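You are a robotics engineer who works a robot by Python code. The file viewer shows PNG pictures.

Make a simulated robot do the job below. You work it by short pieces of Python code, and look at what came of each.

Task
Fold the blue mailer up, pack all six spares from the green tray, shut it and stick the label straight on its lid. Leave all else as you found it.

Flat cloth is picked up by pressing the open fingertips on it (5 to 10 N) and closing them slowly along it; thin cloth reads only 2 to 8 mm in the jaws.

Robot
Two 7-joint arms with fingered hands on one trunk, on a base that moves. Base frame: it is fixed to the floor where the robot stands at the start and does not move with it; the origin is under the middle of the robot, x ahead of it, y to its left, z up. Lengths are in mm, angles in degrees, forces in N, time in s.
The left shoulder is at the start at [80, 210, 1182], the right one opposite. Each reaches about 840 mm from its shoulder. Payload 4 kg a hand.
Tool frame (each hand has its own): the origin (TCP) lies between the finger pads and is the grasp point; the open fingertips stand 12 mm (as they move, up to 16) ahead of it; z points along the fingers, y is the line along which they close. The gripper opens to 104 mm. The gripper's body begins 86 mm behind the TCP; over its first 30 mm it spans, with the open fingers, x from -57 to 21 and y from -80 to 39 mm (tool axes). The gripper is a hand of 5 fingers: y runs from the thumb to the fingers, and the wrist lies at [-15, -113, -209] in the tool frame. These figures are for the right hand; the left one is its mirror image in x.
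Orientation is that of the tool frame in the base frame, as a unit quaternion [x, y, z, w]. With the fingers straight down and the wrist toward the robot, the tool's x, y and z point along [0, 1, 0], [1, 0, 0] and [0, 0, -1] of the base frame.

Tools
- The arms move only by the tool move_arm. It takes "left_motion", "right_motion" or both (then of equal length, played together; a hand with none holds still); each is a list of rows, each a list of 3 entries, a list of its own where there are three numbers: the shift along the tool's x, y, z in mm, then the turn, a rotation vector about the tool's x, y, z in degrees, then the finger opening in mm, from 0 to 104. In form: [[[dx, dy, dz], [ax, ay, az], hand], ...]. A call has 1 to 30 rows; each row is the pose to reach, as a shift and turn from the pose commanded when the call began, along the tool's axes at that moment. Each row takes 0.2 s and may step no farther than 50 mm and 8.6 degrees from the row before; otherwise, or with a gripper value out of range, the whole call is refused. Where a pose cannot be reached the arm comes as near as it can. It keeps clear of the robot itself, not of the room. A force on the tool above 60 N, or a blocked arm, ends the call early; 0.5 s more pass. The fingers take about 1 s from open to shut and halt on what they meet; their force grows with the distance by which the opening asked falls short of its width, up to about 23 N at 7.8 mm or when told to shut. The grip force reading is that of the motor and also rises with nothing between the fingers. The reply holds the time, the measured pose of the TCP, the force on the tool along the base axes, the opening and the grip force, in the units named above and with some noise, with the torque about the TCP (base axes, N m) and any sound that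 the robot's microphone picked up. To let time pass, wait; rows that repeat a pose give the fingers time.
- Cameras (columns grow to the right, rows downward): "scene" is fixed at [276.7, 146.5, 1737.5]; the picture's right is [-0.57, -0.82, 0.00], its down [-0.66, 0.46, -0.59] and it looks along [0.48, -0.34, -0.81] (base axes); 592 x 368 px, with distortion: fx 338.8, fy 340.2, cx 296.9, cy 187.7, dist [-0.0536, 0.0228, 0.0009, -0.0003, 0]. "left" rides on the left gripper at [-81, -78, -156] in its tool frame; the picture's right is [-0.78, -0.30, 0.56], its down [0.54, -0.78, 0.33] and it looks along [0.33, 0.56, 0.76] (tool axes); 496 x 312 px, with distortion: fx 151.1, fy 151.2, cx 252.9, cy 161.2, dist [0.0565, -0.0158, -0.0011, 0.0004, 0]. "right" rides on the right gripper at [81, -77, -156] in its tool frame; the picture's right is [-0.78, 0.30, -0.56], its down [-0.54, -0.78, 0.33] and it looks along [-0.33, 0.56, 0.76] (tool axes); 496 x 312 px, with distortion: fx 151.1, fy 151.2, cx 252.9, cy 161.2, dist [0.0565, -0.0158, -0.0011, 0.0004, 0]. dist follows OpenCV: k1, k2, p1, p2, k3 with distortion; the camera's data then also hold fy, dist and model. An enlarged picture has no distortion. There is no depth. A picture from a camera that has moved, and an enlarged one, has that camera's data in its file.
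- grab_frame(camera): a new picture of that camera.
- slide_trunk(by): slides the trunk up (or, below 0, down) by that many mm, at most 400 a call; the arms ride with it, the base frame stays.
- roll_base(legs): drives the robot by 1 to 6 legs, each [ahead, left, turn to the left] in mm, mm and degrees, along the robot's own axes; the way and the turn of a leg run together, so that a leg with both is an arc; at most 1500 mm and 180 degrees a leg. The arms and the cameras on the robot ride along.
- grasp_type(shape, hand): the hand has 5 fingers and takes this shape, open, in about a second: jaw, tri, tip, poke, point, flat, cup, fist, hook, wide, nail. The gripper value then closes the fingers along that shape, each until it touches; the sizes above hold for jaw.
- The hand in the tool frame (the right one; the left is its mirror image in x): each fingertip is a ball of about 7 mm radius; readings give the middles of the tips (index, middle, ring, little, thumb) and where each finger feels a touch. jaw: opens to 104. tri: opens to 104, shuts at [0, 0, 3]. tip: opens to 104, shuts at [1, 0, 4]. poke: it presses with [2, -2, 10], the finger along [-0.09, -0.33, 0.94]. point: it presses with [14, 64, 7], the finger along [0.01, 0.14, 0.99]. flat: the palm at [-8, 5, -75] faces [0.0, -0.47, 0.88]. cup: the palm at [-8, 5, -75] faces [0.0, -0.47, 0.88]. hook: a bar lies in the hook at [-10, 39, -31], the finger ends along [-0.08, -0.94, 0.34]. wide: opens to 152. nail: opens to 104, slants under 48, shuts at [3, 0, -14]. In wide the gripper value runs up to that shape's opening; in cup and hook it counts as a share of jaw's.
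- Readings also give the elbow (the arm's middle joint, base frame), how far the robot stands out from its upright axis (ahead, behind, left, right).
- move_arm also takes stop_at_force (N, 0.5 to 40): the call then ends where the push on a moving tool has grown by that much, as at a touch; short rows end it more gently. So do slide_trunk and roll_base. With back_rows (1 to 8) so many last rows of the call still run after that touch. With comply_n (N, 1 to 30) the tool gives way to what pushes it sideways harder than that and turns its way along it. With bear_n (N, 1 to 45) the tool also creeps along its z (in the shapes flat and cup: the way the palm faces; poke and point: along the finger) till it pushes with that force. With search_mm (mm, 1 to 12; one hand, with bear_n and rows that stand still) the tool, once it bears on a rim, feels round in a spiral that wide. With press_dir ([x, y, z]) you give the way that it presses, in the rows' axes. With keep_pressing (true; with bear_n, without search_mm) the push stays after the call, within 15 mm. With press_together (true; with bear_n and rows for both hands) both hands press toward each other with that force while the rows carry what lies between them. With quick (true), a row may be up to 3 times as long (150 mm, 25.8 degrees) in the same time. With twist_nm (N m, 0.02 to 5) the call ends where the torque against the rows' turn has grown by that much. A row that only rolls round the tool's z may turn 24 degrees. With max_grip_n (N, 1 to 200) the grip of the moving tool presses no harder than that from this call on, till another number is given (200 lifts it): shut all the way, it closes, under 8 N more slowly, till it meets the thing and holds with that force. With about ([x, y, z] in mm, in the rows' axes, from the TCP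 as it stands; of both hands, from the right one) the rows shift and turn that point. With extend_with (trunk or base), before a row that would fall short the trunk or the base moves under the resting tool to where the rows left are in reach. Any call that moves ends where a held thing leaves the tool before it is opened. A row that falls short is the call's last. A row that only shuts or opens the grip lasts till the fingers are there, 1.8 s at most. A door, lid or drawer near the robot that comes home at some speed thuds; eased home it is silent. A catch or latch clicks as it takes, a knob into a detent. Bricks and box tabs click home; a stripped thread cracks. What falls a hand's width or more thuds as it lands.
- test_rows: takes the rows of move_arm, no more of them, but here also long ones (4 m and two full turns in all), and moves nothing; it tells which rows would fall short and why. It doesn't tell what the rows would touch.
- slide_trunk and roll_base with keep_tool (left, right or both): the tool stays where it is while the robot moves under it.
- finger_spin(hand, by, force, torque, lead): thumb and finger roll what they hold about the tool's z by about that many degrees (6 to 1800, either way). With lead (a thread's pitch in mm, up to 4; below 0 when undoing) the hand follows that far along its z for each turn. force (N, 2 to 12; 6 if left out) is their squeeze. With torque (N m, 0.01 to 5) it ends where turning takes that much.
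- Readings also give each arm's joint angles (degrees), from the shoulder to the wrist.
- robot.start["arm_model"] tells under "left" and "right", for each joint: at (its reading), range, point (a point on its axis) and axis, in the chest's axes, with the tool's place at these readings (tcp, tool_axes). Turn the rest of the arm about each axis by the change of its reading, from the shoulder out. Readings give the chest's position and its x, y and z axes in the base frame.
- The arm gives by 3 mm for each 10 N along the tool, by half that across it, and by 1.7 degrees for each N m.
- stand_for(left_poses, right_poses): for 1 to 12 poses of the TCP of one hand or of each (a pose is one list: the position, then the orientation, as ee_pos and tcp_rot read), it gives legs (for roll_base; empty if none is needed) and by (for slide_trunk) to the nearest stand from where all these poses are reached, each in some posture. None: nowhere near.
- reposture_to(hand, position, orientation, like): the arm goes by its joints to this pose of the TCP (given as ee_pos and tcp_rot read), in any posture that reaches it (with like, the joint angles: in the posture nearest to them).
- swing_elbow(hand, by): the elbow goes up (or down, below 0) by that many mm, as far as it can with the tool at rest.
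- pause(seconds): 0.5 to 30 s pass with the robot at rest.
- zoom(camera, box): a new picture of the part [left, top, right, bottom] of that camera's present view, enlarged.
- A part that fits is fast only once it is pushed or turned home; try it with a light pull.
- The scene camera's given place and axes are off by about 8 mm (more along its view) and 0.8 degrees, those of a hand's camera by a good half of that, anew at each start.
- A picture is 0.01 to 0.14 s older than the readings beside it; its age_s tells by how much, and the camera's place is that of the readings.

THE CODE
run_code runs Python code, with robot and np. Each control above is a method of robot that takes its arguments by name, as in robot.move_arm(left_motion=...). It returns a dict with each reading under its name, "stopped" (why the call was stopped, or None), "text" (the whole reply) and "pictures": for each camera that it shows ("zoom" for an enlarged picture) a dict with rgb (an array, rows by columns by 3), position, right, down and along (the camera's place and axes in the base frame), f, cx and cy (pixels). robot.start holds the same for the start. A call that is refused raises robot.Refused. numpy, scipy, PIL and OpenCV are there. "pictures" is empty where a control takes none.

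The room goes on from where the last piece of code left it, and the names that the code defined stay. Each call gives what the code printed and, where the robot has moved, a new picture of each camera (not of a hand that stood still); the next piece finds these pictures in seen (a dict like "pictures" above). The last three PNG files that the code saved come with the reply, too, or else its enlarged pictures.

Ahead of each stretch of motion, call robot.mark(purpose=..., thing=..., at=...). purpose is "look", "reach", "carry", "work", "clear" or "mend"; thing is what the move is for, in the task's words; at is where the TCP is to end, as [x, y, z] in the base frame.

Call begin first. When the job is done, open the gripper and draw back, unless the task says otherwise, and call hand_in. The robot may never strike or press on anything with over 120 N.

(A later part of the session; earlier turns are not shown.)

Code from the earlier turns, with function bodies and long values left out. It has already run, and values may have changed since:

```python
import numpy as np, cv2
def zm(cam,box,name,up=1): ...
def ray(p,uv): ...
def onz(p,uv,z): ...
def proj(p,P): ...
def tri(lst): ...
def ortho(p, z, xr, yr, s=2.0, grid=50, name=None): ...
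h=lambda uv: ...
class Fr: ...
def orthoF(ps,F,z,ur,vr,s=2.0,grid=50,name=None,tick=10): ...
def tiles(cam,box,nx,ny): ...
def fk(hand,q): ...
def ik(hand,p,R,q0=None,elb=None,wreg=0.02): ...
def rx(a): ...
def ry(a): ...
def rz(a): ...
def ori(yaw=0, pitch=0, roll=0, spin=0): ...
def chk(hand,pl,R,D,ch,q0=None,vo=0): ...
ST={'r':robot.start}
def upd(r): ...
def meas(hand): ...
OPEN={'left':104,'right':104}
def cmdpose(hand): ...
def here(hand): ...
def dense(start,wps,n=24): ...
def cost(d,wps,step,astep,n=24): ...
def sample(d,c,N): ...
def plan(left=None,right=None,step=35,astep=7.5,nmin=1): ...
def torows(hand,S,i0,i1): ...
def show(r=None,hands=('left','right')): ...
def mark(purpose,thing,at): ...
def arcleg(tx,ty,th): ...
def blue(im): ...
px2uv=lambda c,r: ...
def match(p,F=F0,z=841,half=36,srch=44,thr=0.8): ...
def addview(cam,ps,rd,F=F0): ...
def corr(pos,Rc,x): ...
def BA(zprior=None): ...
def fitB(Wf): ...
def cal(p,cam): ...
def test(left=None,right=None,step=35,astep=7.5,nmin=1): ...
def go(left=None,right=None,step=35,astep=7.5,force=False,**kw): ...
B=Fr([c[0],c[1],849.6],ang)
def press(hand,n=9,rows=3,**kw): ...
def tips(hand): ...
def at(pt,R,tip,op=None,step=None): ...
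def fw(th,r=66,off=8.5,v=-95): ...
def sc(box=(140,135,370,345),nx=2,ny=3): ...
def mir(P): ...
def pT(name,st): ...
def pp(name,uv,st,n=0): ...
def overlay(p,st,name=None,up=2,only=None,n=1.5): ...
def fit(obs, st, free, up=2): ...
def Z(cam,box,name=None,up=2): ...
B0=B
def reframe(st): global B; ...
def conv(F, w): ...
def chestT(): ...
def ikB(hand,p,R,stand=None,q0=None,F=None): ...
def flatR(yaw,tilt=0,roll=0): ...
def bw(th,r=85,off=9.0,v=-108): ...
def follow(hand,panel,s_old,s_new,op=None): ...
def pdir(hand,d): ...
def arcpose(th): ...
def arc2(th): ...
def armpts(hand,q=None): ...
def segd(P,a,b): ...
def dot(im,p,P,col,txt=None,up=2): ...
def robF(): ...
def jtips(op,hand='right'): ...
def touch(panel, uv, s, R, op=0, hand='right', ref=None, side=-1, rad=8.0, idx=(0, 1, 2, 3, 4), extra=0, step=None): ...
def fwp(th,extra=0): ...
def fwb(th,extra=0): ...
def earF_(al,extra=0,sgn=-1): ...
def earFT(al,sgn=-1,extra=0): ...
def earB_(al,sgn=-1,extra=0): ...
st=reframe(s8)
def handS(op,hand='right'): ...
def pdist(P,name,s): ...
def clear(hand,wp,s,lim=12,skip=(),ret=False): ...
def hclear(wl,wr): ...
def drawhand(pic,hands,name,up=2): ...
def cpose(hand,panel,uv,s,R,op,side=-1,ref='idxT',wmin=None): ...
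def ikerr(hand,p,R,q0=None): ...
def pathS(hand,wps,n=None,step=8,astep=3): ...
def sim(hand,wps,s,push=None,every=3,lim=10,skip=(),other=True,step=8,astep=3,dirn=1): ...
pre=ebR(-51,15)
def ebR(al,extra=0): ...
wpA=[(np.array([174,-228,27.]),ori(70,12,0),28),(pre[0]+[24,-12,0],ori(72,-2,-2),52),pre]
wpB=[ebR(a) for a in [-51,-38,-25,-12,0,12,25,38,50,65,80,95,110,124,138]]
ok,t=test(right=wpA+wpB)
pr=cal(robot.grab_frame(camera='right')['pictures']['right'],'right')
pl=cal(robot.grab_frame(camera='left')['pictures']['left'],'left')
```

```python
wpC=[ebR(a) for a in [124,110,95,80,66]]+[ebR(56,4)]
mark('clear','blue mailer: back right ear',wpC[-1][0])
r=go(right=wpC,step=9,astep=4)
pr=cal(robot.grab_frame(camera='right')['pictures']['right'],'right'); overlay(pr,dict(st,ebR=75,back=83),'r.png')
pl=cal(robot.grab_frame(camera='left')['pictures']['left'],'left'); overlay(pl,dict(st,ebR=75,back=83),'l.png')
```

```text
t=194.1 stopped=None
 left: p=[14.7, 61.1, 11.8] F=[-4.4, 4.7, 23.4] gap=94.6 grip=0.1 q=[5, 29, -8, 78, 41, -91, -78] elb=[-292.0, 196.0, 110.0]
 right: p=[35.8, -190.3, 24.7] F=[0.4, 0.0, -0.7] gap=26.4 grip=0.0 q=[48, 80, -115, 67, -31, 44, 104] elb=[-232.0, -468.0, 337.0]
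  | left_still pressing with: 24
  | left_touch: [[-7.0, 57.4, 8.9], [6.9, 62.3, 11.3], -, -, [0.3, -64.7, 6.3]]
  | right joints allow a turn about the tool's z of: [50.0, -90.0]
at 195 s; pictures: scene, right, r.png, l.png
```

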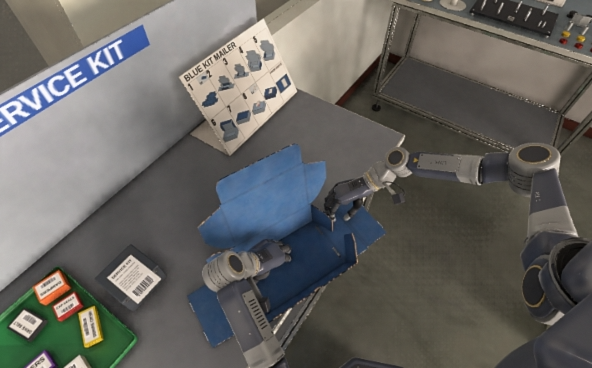

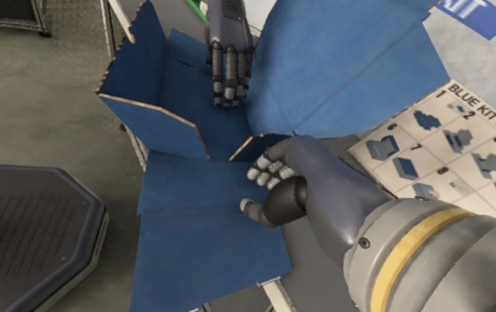

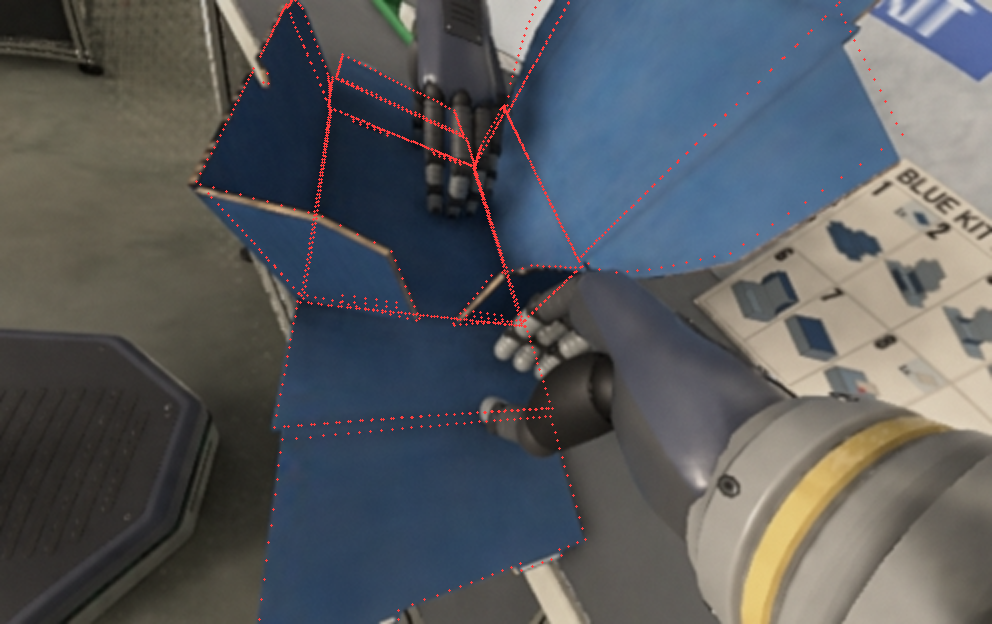

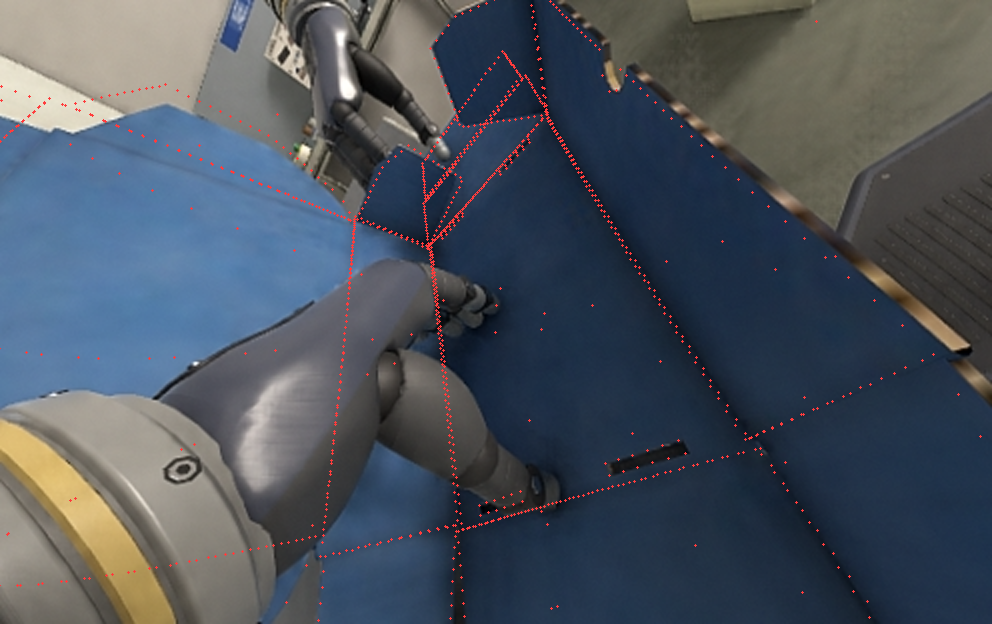

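```python
obs=[(pr,(460,320),'ebR',(87.5,-202.5)),(pr,(504,272),'ebR',(138.7,-202.5)),(pr,(585,265),'back',(156.4,-125)),(pr,(899,160),'flR',(286,-183)),(pr,(846,42),'flR',(309.5,-117)),
     (pr,(195,187),'front',(-156.4,-125)),(pr,(391,252),'efR',(-138.7,-202.5)),(pr,(293,1),'front',(-156.4,125)),(pl,(166,104),'flR',(226.5,-183)),(pl,(402,146),'ebR',(150.5,-177)),(pl,(430,47),'efR',(-150.5,-177)),(pr,(583,540),'inR',(76,-282.7)),(pr,(276,430),'sideR',(-82.7,-203.5))]
s1=fit([o for o in obs if o[3] not in [(226.5,-183),(150.5,-177),(-150.5,-177),(-156.4,125)]],st,['u','v','yaw','back','lid','ebR','front','efR'])
overlay(pr,s1,'r.png'); overlay(pl,s1,'l.png')
ps=cal(robot.grab_frame(camera='scene')['pictures']['scene'],'scene'); overlay(ps,s1,'s.png')
for yaw in (0,-20,-40):
    for v in (35,55):
        print(yaw,v,ikB('left',np.array([-60,v,14.]),ori(yaw,-5)))
```

```text
{'u': -1.2, 'v': -0.4, 'yaw': 0.6, 'back': 78.6, 'lid': -1.3, 'ebR': -285.5, 'front': 61.9, 'efR': 62.4} res [1.2 0.4 2.6 0.9 1.5 1.4 0.  2.3 0.2]
0 35 err 0/0 mg 28 q [-18, 11, -10, 105, -13, -87, 26] wristC [345, 76, -150] elbC [116, 202, -298]
0 55 err 0/0 mg 29 q [-14, 10, -11, 106, -11, -86, 22] wristC [345, 96, -150] elbC [108, 207, -299]
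-20 35 err 0/0 mg 31 q [-9, 11, -13, 105, 1, -84, 2] wristC [356, 108, -150] elbC [115, 209, -298]
-20 55 err 0/0 mg 31 q [-6, 9, -12, 107, 3, -84, -1] wristC [356, 128, -150] elbC [108, 212, -299]
-40 35 err 0/0 mg 30 q [0, 13, -16, 103, 16, -85, -20] wristC [377, 134, -150] elbC [127, 216, -296]
-40 55 err 0/0 mg 29 q [3, 12, -16, 104, 17, -86, -23] wristC [377, 154, -150] elbC [123, 218, -297]
at 197 s; pictures: r.png, l.png, s.png
```

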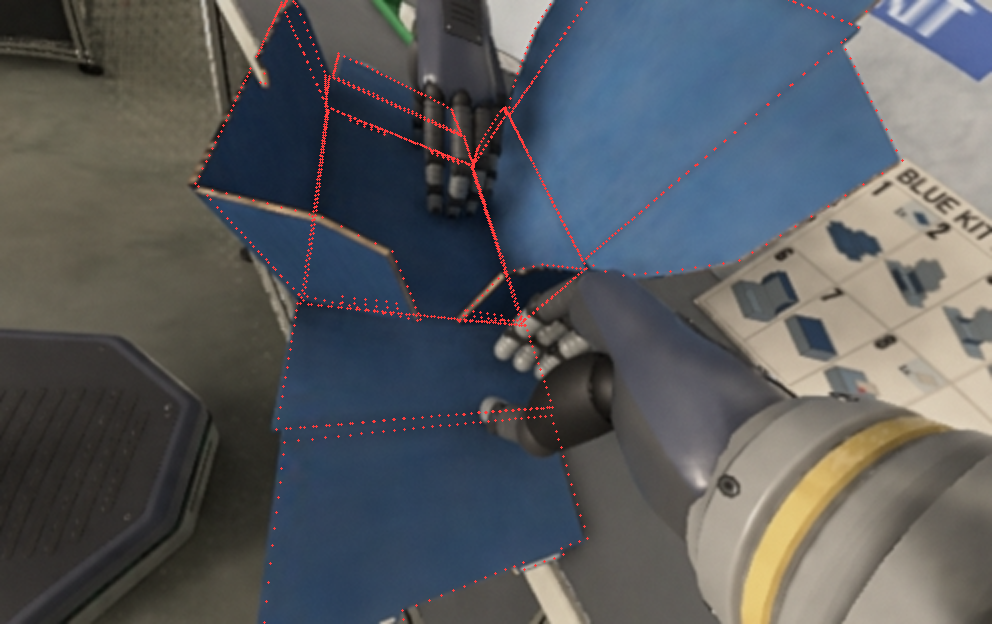

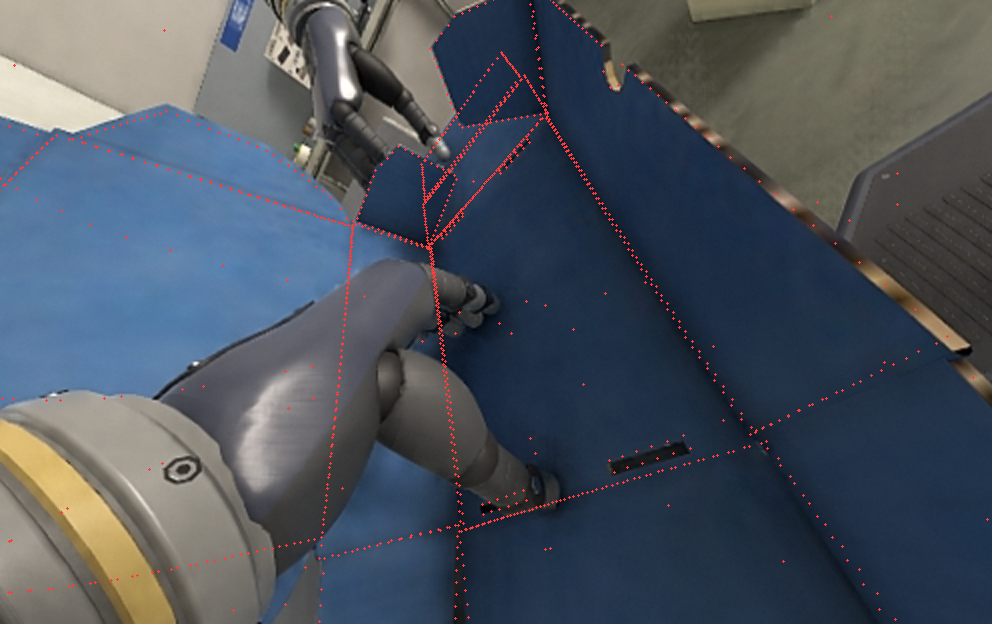

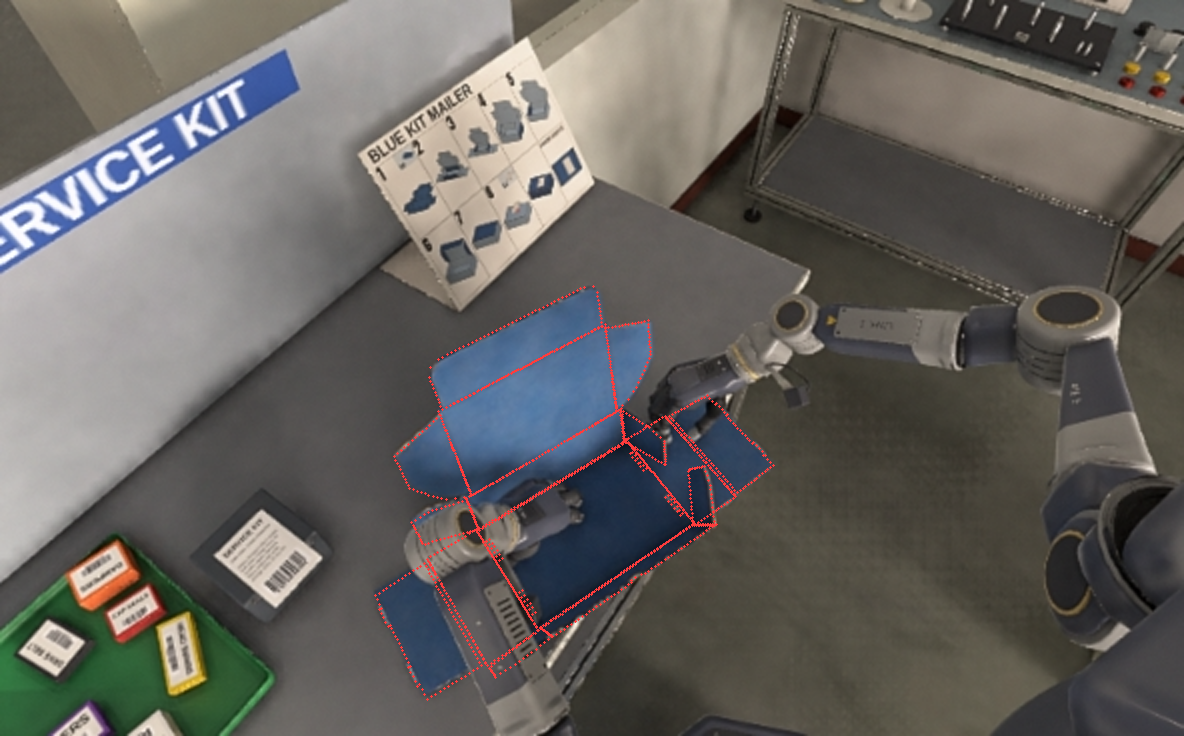

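```python
st.update(back=78.6,lid=-1.3,ebR=74.5,front=62,efR=62.4)
# left: fingers on the base, thumb outside the front wall
def straddle(op,fu=-22,fv=45,yaw=-10,pit=-5,wz=3.0,hand='left'):
    R=ori(yaw,pit); S,r,N=handS(op,hand); Q=S@R.T; i=list(N).index('midT')
    p=np.array([fu,fv,0])-Q[i]; m=np.array([n[:3] in('idx','mid','rng') for n in N]); p[2]+=wz-(p[2]+Q[m,2]-r[m]).min()
    return (p,R,op)
def wallangle(hand,w,name='front',a0=62):
    S,r,N=handS(w[2],hand); X=S@w[1].T+w[0]; s=dict(st); s[name]=a0
    while (pdist(X,name,s)[0]-r).min()<0 and s[name]<110: s[name]+=0.5
    return s[name],clear(hand,w,s,8)
for op in (104,80,65,58,52):
    w=straddle(op); print(op,w[0].round(0),wallangle('left',w))
def stR(th,ph):
    return dict(st,front=86,efR=np.interp(th,[15,90],[62,90]),ebR=np.interp(th,[30,90],[74,90]),sideR=th,spR=min(ph,180)/2,inR=min(ph,180)/2)
def rollR(x,extra=0):
    th=min(x,91); ph=max(0,x-91); s=stR(th,ph)
    A=[0,30,60,91,136,181,226,250,271]; f=lambda v:np.interp(x,A,v)
    R=ori(f([45,55,70,84,90,90,90,90,90]),f([58,56,48,38,30,22,11,5,0])); op=f([104,104,104,104,104,104,84,56,14])
    p,R,op=cpose('right','inR',(f([-45,-35,-20,-5,3,3,3,3,3]),f([-250,-256,-262,-264,-264,-264,-262,-261,-260])),s,R,op,ref='midT')
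    return (p+pT('inR',s)[0][:,2]*(-extra),R,op),s
wl=straddle(58)
for x in [0,15,30,45,60,75,91,113,136,158,181,203,226,250,271]:
    w,s=rollR(x); er=ikerr('right',w[0],w[1]); cl=clear('right',w,s,14)
    print(x,w[0].round(0),w[2],{k:v[:3] for k,v in cl.items()},hclear(wl,w)[0],clear('left',wl,s,25).get('inR'),round(er[0]),er[3].round(0).astype(int).tolist())
```

```text
104 [-81.  44.  19.] (62, {'base': (0.0, 'midT', [-22.0, 45.0], 1), 'front': (1.8, 'thb2', [-156.0, 49.0], -1), 'table': (3.0, 'midT')})
80 [-70.  42.  18.] (77.5, {'base': (0.0, 'midT', [-22.0, 45.0], 1), 'front': (0.3, 'thb1', [-156.0, 44.0], -1), 'table': (3.0, 'midT')})
65 [-62.  41.  18.] (86.0, {'base': (0.0, 'midT', [-22.0, 45.0], 1), 'front': (0.1, 'thb1', [-156.0, 43.0], -1), 'table': (3.0, 'midT')})
58 [-59.  40.  17.] (90.0, {'base': (0.0, 'midT', [-22.0, 45.0], 1), 'front': (0.5, 'thb1', [-156.0, 42.0], -1), 'table': (3.0, 'midT')})
52 [-56.  40.  17.] (94.0, {'base': (0.0, 'midT', [-22.0, 45.0], 1), 'front': (0.0, 'thbT', [-97.0, 46.0], -1), 'table': (3.0, 'midT')})
0 [ -77. -267.  -83.] 104.0 {'inR': (0.0, 'mid0', [-76.0, -280.0]), 'table': (-142.3, 'thbT')} 258.0 None 0 [91, 37, -119, 48, -8, 72, 35]
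15 [ -71. -276.  -39.] 104.0 {'inR': (0.1, 'mid1', [-62.0, -283.0]), 'table': (-98.1, 'thbT')} 259.1 None 0 [91, 44, -118, 56, -9, 70, 42]
30 [ -65. -272.    3.] 104.0 {'inR': (0.1, 'mid1', [-44.0, -275.0]), 'table': (-56.0, 'thbT')} 234.5 None 0 [90, 49, -116, 64, -12, 68, 49]
45 [ -55. -261.   40.] 104.0 {'inR': (0.1, 'idxT', [-43.0, -254.0]), 'table': (-16.7, 'thbT')} 208.3 None 0 [86, 53, -108, 69, -22, 68, 61]
60 [ -45. -243.   69.] 104.0 {'inR': (0.1, 'idxT', [-36.0, -260.0])} 183.0 None 0 [80, 55, -101, 71, -29, 69, 71]
75 [ -34. -217.   91.] 104.0 {'inR': (0.1, 'idxT', [-29.0, -263.0])} 157.3 None 0 [72, 60, -97, 72, -33, 69, 78]
91 [ -21. -184.  104.] 104.0 {'inR': (0.1, 'idxT', [-22.0, -265.0])} 134.0 None 0 [62, 65, -96, 71, -34, 69, 82]
113 [ -15. -163.  106.] 104.0 {'inR': (0.1, 'midT', [-1.0, -264.0])} 124.2 None 0 [57, 68, -95, 71, -35, 67, 85]
136 [  -8. -145.  100.] 104.0 {'inR': (0.1, 'midT', [3.0, -264.0])} 107.3 None 0 [52, 70, -96, 69, -37, 67, 87]
158 [  -8. -131.   88.] 104.0 {'inR': (0.1, 'midT', [3.0, -264.0])} 89.4 None 0 [50, 70, -96, 71, -41, 63, 90]
181 [  -8. -124.   70.] 104.0 {'inR': (0.1, 'midT', [3.0, -264.0])} 79.1 None 0 [48, 70, -98, 71, -45, 60, 92]
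203 [  -8. -122.   55.] 94.22222222222223 {'inR': (0.1, 'midT', [3.0, -263.0])} 79.2 None 0 [46, 71, -99, 72, -50, 58, 97]
226 [  -8. -128.   42.] 84.0 {'inR': (0.0, 'midT', [3.0, -262.0])} 88.1 None 0 [44, 72, -100, 73, -55, 57, 101]
250 [ -8. -74.  54.] 56.0 {'efR': (-1.6, 'thb2', [-140.0, -201.0]), 'sideR': (-1.8, 'thb2', [-10.0, -204.0]), 'spR': (-7.8, 'thb2', [-10.0, -210.0]), 'inR': (-9.5, 'thb2', [-9.0, -221.0])} 47.8 None 0 [35, 78, -102, 76, -60, 51, 115]
271 [ -8. -74.  29.] 14.0 {'efR': (7.0, 'thb2', [-141.0, -197.0]), 'sideR': (6.0, 'thb1', [-11.0, -204.0]), 'spR': (0.1, 'thb1', [-11.0, -210.0]), 'inR': (0.1, 'thb1', [-11.0, -210.0])} 53.8 None 0 [32, 77, -104, 74, -66, 51, 119]
at 197 s; pictures: none, as the robot has not moved
```

```python
def tclear(hand,w):
    S,r,N=handS(w[2],hand); X=B0.l(B.w(S@w[1].T+w[0])); du=np.maximum((-121-(X[:,1]+100)*14/350)-X[:,0],0); dz=np.maximum(X[:,2],0)
    d=np.hypot(du,dz)-r; i=d.argmin(); return round(float(d[i]),1),str(N[i])
_clear0=clear if '_clear0' not in globals() else _clear0
def clear(hand,wp,s,lim=12,skip=(),ret=False):
    o=_clear0(hand,wp,s,lim,skip); o.pop('table',0); t=tclear(hand,wp)
    if t[0]<lim and 'table' not in skip: o['table']=t
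    return o
def rollR(x,extra=0):
    th=min(x,91); ph=max(0,x-91); s=stR(th,ph)
    A=[0,30,60,91,136,181,226]; f=lambda v:np.interp(x,A,v)
    R=ori(f([45,55,70,84,90,90,90]),f([58,56,48,38,30,22,11])); op=f([104,104,104,104,104,104,84])
    p,R,op=cpose('right','inR',(f([-28,-24,-14,-3,3,3,3]),f([-238,-248,-258,-263,-264,-264,-261])),s,R,op,ref='midT')
    return (p+pT('inR',s)[0][:,2]*(-extra),R,op),s
w0=rollR(0,12)[0]; print(w0[0])
wpR=[(np.array([15,-250,45.]),ori(58,25),60),(np.array([-50,-345,10.]),ori(48,48),104),(np.array([-85,-345,-60.]),ori(45,58),104),(w0[0]+[-12,-45,-3],ori(45,58),104),w0]
sim('right',wpR,st,lim=25,every=3)
wl0=straddle(104,fu=-26,wz=6)
p0,R0,_=here('left')
wpL=[(p0+[-6,0,55],ori(-78,0),104),(np.array([-35,55,104.]),ori(-45,-3),104),(wl0[0]+[-3,0,72],ori(-14,-5),104),(wl0[0]+[-1,0,30],wl0[1],104),wl0]
sim('left',wpL,st,lim=20,every=3,other=False)
print(test(left=wpL,right=wpR)[1])
print(test(right=wpR+[rollR(x)[0] for x in (0,30,60,91,136,181,226)])[1])
```

```text
[ -60.28467764 -254.72832845  -94.59572782]
0 [33, -197, 27] 30  {'sideR': (12.4, 'thbT', [22.0, -204.0]), 'spR': (9.5, 'thbT', [22.0, -210.0]), 'inR': (8.2, 'thbT', [22.0, -216.0]), 'table': (11.4, 'thbT')} 
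3 [26, -219, 34] 42  {'inR': (12.0, 'thbT', [12.0, -242.0]), 'table': (24.0, 'thbT')} 
6 [18, -240, 42] 54  {'inR': (14.9, 'thbT', [2.0, -267.0])} 
9 [8, -260, 41] 65  {'inR': (10.9, 'thbT', [-11.0, -283.0])} 
12 [-5, -279, 34] 73  {'inR': (15.6, 'thbT', [-30.0, -286.0])} 
15 [-18, -298, 27] 82  {} 
18 [-30, -316, 21] 91  {} 
21 [-43, -335, 14] 99  {} 
24 [-55, -345, 0] 104  {} 
27 [-66, -345, -21] 104  {} 
30 [-76, -345, -42] 104  {'inR': (20.9, 'idxT', [-55.0, -286.0])} 
33 [-84, -342, -63] 104  {'inR': (24.6, 'idxT', [-56.0, -286.0])} 
36 [-79, -324, -77] 104  {'inR': (23.0, 'idx2', [-56.0, -286.0])} 
39 [-74, -306, -92] 104  {'inR': (23.1, 'mid1', [-53.0, -286.0])} 
42 [-68, -285, -97] 104  {'inR': (18.5, 'mid1', [-56.0, -286.0])} 
45 [-62, -262, -95] 104  {'inR': (12.5, 'mid0', [-61.0, -275.0])} 
46 [-60, -255, -95] 104  {'inR': (12.0, 'mid0', [-59.0, -268.0])} 
0 [15, 60, 13] 104  {'base': (-2.0, 'thbT', [9.0, 120.0]), 'back': (18.8, 'litT', [114.0, 9.0]), 'sideL': (1.9, 'thbT', [9.0, 128.0]), 'table': (1.0, 'thbT')} 
3 [13, 60, 36] 104  {} 
6 [10, 60, 59] 104  {} 
9 [-2, 59, 71] 104  {} 
12 [-14, 58, 83] 104  {} 
15 [-26, 56, 95] 104  {} 
18 [-39, 54, 103] 104  {} 
21 [-54, 51, 101] 104  {} 
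24 [-69, 48, 98] 104  {} 
27 [-84, 45, 95] 104  {} 
30 [-88, 44, 77] 104  {} 
33 [-87, 44, 54] 104  {'front': (16.1, 'thb3', [-156.0, 54.0])} 
36 [-86, 44, 30] 104  {'base': (10.9, 'midT', [-26.0, 45.0]), 'front': (9.0, 'thb2', [-156.0, 51.0]), 'table': (13.9, 'midT')} 
37 [-85, 44, 22] 104  {'base': (3.0, 'midT', [-26.0, 45.0]), 'front': (6.6, 'thb2', [-156.0, 49.0]), 'table': (6.0, 'midT')} 
13 rows: every row is in reach
23 rows: every row is in reach
at 199 s; pictures: scene
```

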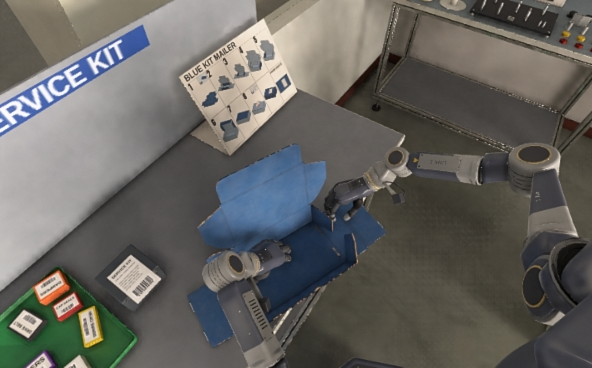

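```python
mark('reach','blue mailer: right side wall',w0[0])
r=go(left=wpL,right=wpR,step=26,astep=6)
if not r['stopped']:
    mark('work','blue mailer: hold the base down',wl0[0]+[0,0,-5])
    press('left',22,rows=3,press_dir=pdir('left',[0,0,-1]))
```

```text
t=203.1 stopped=None
 left: p=[-89.1, 43.2, 20.2] F=[-1.5, -0.3, 6.5] gap=94.7 grip=0.1 q=[-12, 6, -14, 112, -8, -88, 15] elb=[-406.0, 186.0, 81.0]
 right: p=[-59.0, -255.6, -93.8] F=[1.0, 1.1, -1.1] gap=98.1 grip=0.0 q=[89, 29, -105, 45, -22, 73, 40] elb=[-438.0, -389.0, 121.0]
  | left_touch: [-, [7.2, 60.8, 11.9], -, -, -]
  | left joints allow a turn about the tool's z of: [220.0, -60.0]
  | right joints allow a turn about the tool's z of: [90.0, -210.0]
t=204.1 stopped=None
 left: p=[-88.1, 43.2, 17.9] F=[-4.0, 1.0, 19.6] gap=94.5 grip=0.0 q=[-12, 5, -14, 112, -9, -85, 15] elb=[-413.0, 188.0, 79.0]
  | left_mean force: [-2.74, 0.14, 15.4]
  | left_still pressing with: 22
  | left_touch: [-, [6.6, 59.5, 11.1], -, -, -]
  | right_mean force: [-0.21, 0.06, 0.11]
  | left joints allow a turn about the tool's z of: [220.0, -60.0]
at 204 s; pictures: scene, right, left
```

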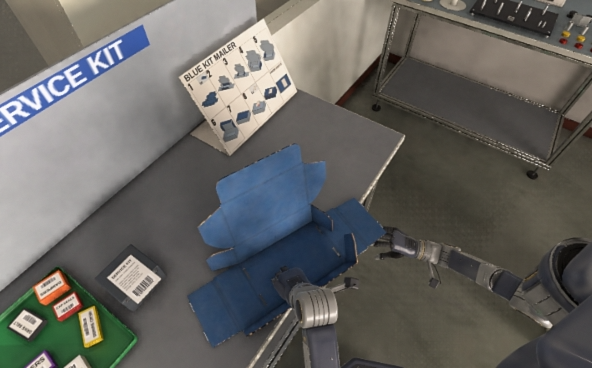

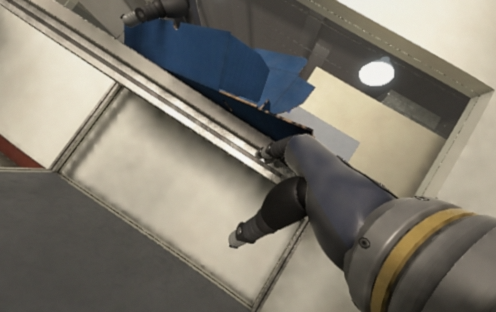

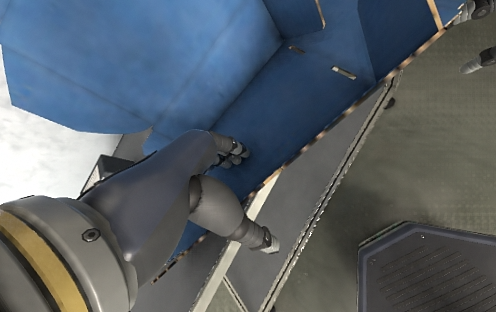

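```python
def look(s,cams=('scene','left','right'),only=None):
    o={}
    for c in cams:
        o[c]=cal(robot.grab_frame(camera=c)['pictures'][c],c); overlay(o[c],s,c[0]+'.png',only=only)
    return o
P=look(st,('left','right'))
qs=Z('scene',(170,120,420,360)); overlay(qs,st,'s.png')
```

```text
at 207 s; pictures: l.png, r.png, s.png
```

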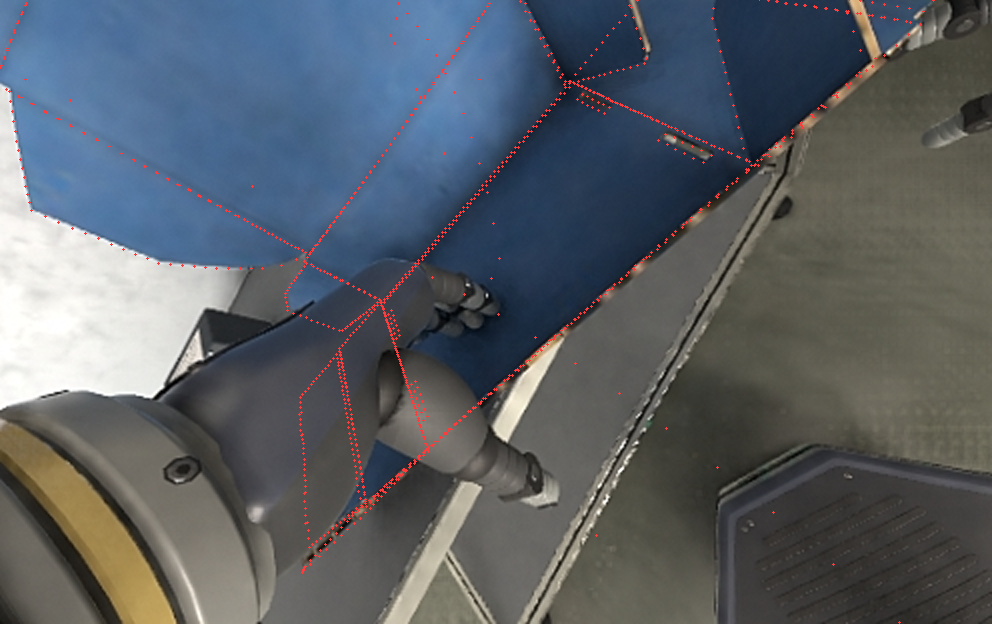

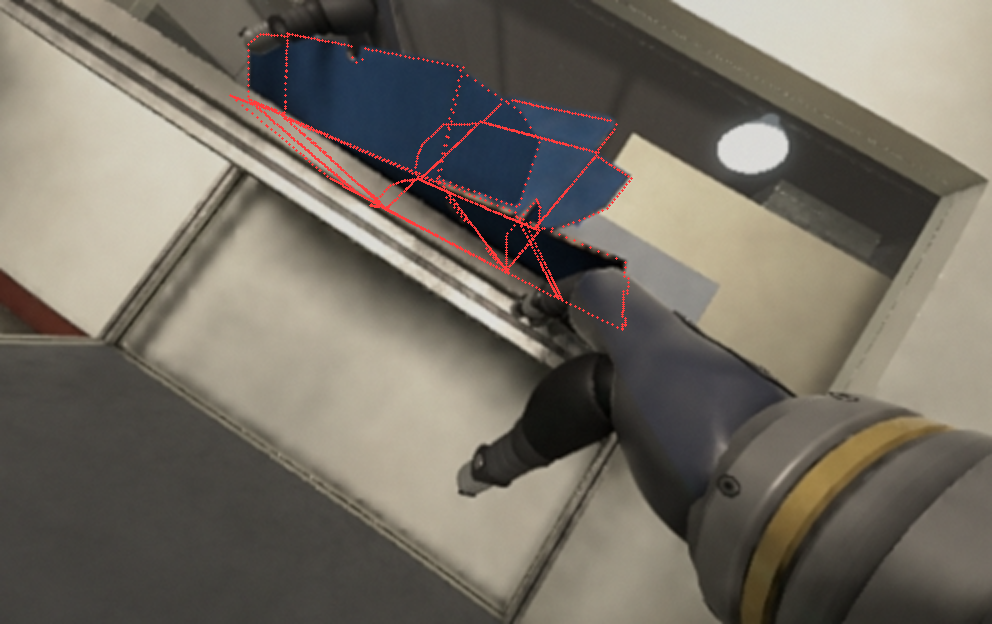

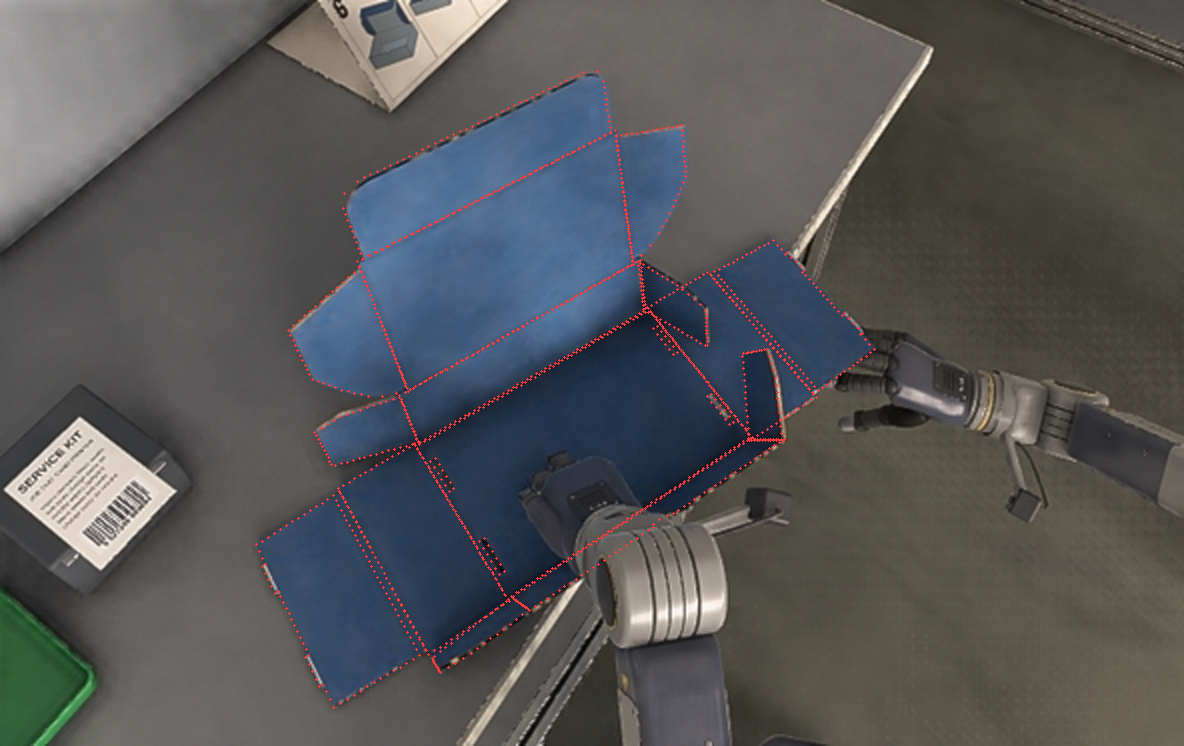

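```python
wp=[rollR(x)[0] for x in (0,12,25,38,50)]
mark('work','blue mailer: right side wall',wp[-1][0])
r=go(right=wp,step=16,astep=5)
P=look(dict(st,sideR=50),('left','right'))
```

```text
t=210.8 stopped=None
 left: p=[-85.6, 42.0, 17.1] F=[-3.9, 1.2, 20.3] gap=95.8 grip=0.1 q=[-12, 4, -14, 112, -10, -84, 15] elb=[-418.0, 189.0, 79.0]
 right: p=[-42.5, -253.6, 47.3] F=[-0.1, -1.8, -1.2] gap=103.5 grip=0.2 q=[82, 53, -105, 68, -24, 68, 64] elb=[-406.0, -479.0, 205.0]
  | left_still pressing with: 22
  | left_touch: [-, [6.3, 64.6, 10.9], -, -, -]
  | right_touch: [[11.2, 68.8, 5.0], -, -, -, -]
  | right joints allow a turn about the tool's z of: [270.0, -360.0]
at 212 s; pictures: scene, right, l.png, r.png
```

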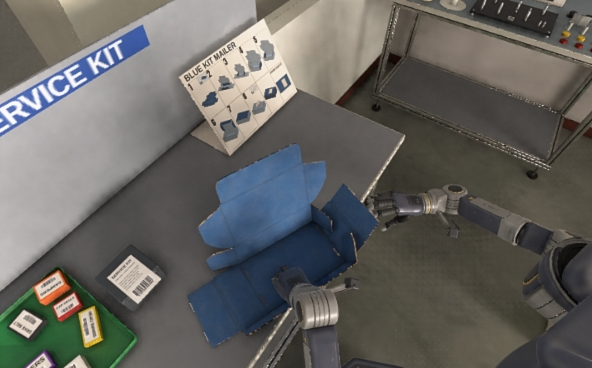

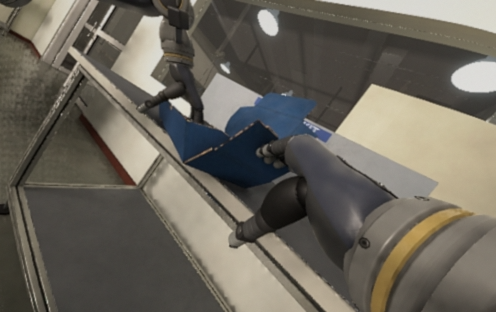

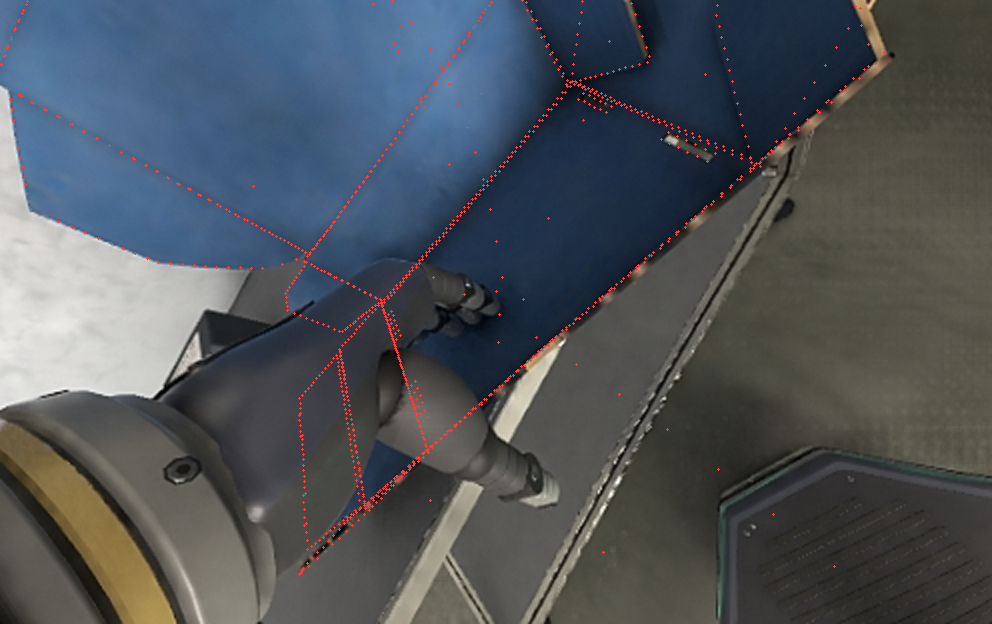

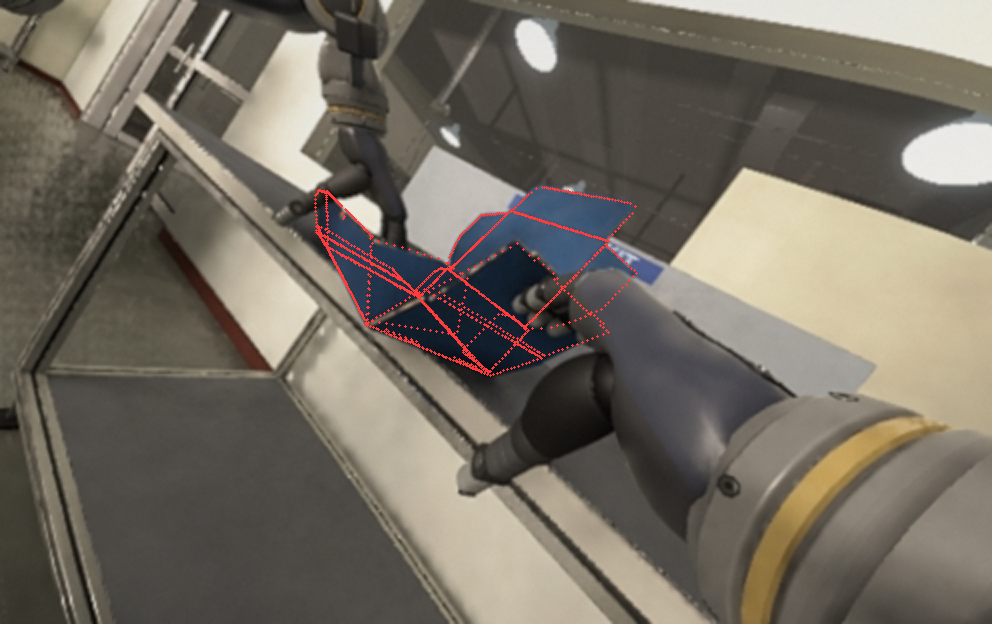

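```python
wp=[rollR(x)[0] for x in (60,72,85)]
mark('work','blue mailer: right side wall',wp[-1][0])
r=go(right=wp,step=12,astep=5)
P=look(dict(st,sideR=85,efR=86,ebR=86),('left','right'))
```

```text
t=214.0 stopped=None
 left: p=[-84.3, 41.8, 17.4] F=[-0.0, 0.7, 21.6] gap=95.8 grip=0.0 q=[-12, 4, -14, 112, -10, -84, 15] elb=[-418.0, 189.0, 79.0]
 right: p=[-22.3, -196.1, 96.1] F=[0.4, -0.9, -1.3] gap=102.6 grip=0.1 q=[65, 67, -102, 72, -26, 66, 77] elb=[-317.0, -499.0, 269.0]
  | left_still pressing with: 22
  | left_touch: [-, [7.0, 63.1, 11.0], -, -, -]
  | right_touch: [[9.9, 63.6, 7.2], -, -, -, -]
  | right joints allow a turn about the tool's z of: [90.0, -360.0]
at 215 s; pictures: scene, right, l.png, r.png
```

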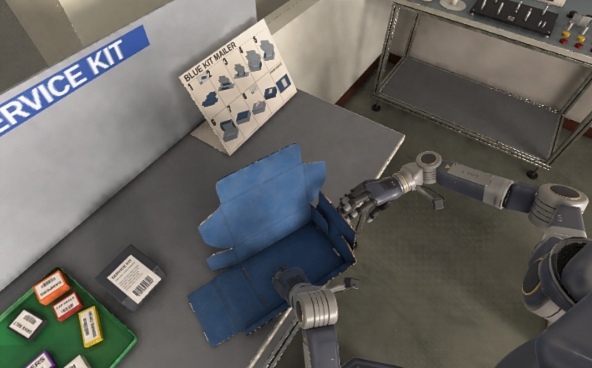

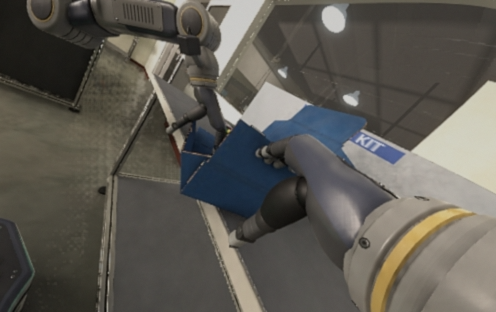

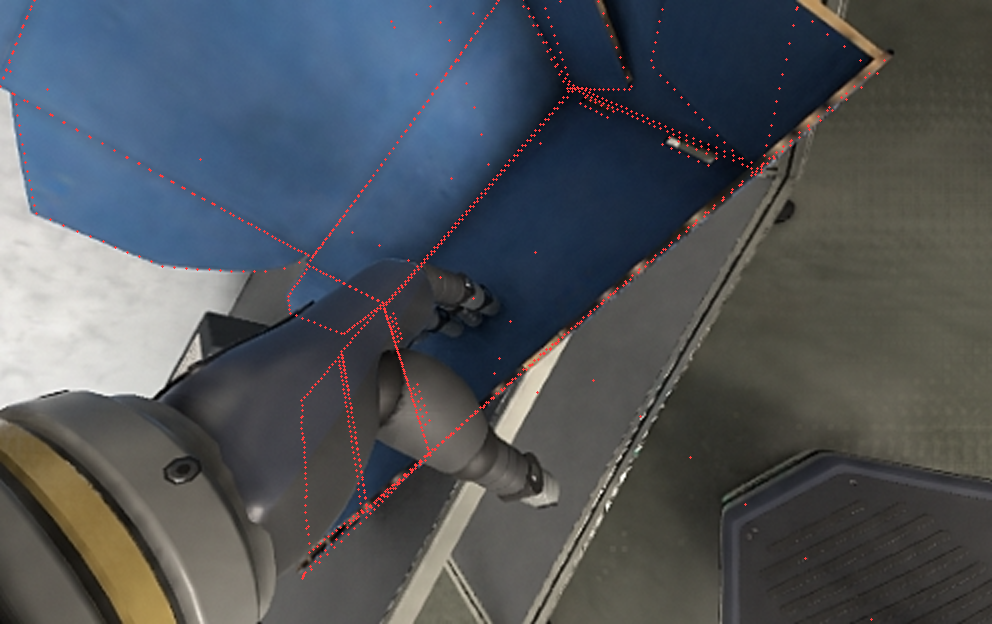

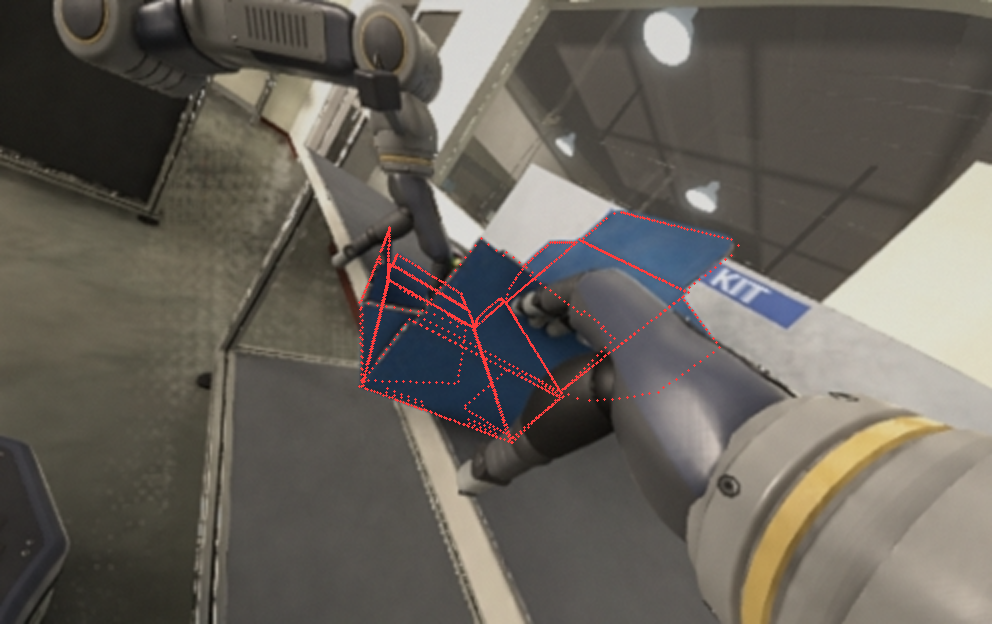

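```python
print(ST['r']['left_fingertips'])
ops=[97,90,83,76,69,63,58]
rows=[[[0,(104-o)/2,0],[0,0,0],o] for o in ops]; rows+= [rows[-1]]*2
mark('work','blue mailer: front wall upright',straddle(58,fu=-26)[0])
r=upd(robot.move_arm(left_motion=rows,bear_n=22,keep_pressing=True,press_dir=pdir('left',[0,0,-1]))); OPEN['left']=58; show(r)
print(r['left_fingertips'],tips('left'))
P=look(dict(st,front=87,sideR=85,efR=86,ebR=86),('left','right'))
```

```text
[[-5.2, 58.2, 3.3], [11.0, 59.9, 4.0], [27.4, 59.5, 1.0], [42.9, 56.6, -18.9], [0.0, -60.1, 1.1]]
t=217.4 stopped=None
 left: p=[-62.9, 37.9, 17.8] F=[0.1, 1.1, 23.4] gap=57.6 grip=0.0 q=[-12, 9, -14, 108, -8, -84, 15] elb=[-390.0, 183.0, 82.0]
 right: p=[-22.8, -196.0, 96.6] F=[0.7, -1.2, -0.2] gap=103.0 grip=0.0 q=[65, 67, -102, 73, -26, 66, 77] elb=[-322.0, -496.0, 271.0]
  | left_mean force: [-0.11, 0.79, 22.94]
  | left_still pressing with: 22
  | left_touch: [[-10.1, 39.3, 11.6], [6.9, 34.3, 12.0], -, -, -]
  | right_mean force: [-0.1, -0.67, 0.12]
  | right_touch: [[11.7, 65.8, 6.3], -, -, -, -]
  | left joints allow a turn about the tool's z of: [210.0, -180.0]
[[-5.7, 35.5, 4.0], [10.8, 34.9, 4.0], [26.9, 37.5, 0.2], [42.7, 38.5, -11.8], [-0.1, -38.0, 3.5]] [[ -29.1   26.7   11.6]
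 [ -27.    43.    11.8]
 [ -21.6   58.4   15.7]
 [ -17.3   73.5   27.8]
 [-100.5   44.1   16.6]]
at 217 s; pictures: scene, left, l.png, r.png
```

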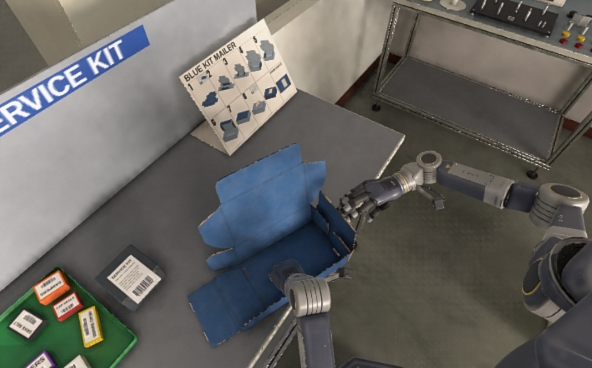

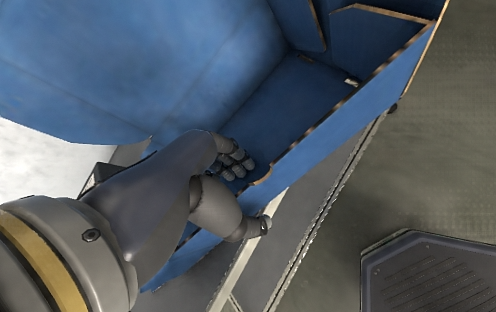

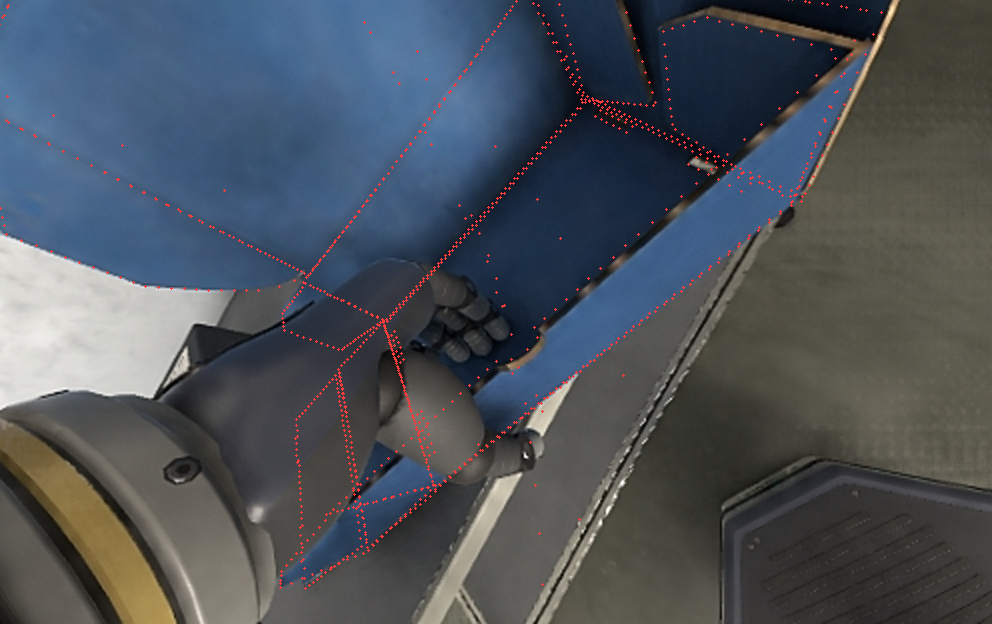

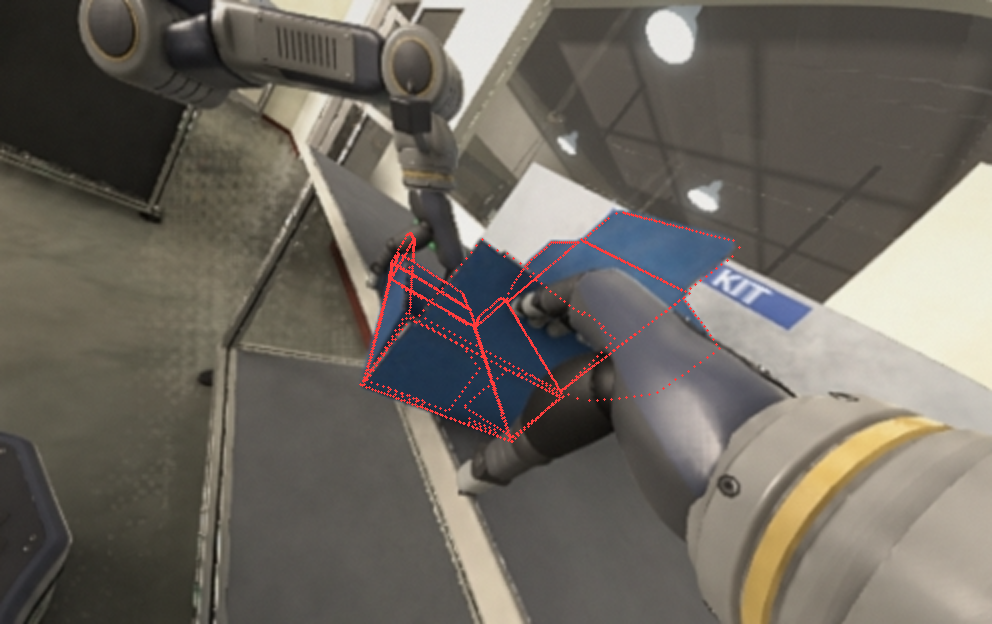

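```python
st['front']=88
wp=[rollR(x)[0] for x in (91,102,113,125,136)]
mark('work','blue mailer: right inner wall',wp[-1][0])
r=go(right=wp,step=9,astep=4)
P=look(dict(stR(91,45),front=88),('left','right'))
```

```text
t=219.2 stopped=None
 left: p=[-60.9, 37.5, 16.5] F=[2.4, 1.0, 20.9] gap=58.2 grip=0.1 q=[-12, 9, -14, 108, -8, -84, 15] elb=[-390.0, 183.0, 82.0]
 right: p=[-7.4, -145.5, 101.1] F=[-0.6, -2.0, 1.2] gap=101.6 grip=0.0 q=[51, 74, -102, 70, -29, 64, 83] elb=[-252.0, -473.0, 306.0]
  | left_still pressing with: 22
  | left_touch: [[-9.6, 37.6, 11.9], [7.5, 36.8, 12.4], -, -, [-0.9, -32.0, -57.3]]
  | right_touch: [-, [-9.2, 60.9, 12.3], -, -, -]
  | right joints allow a turn about the tool's z of: [70.0, -360.0]
at 219 s; pictures: scene, right, l.png, r.png
```

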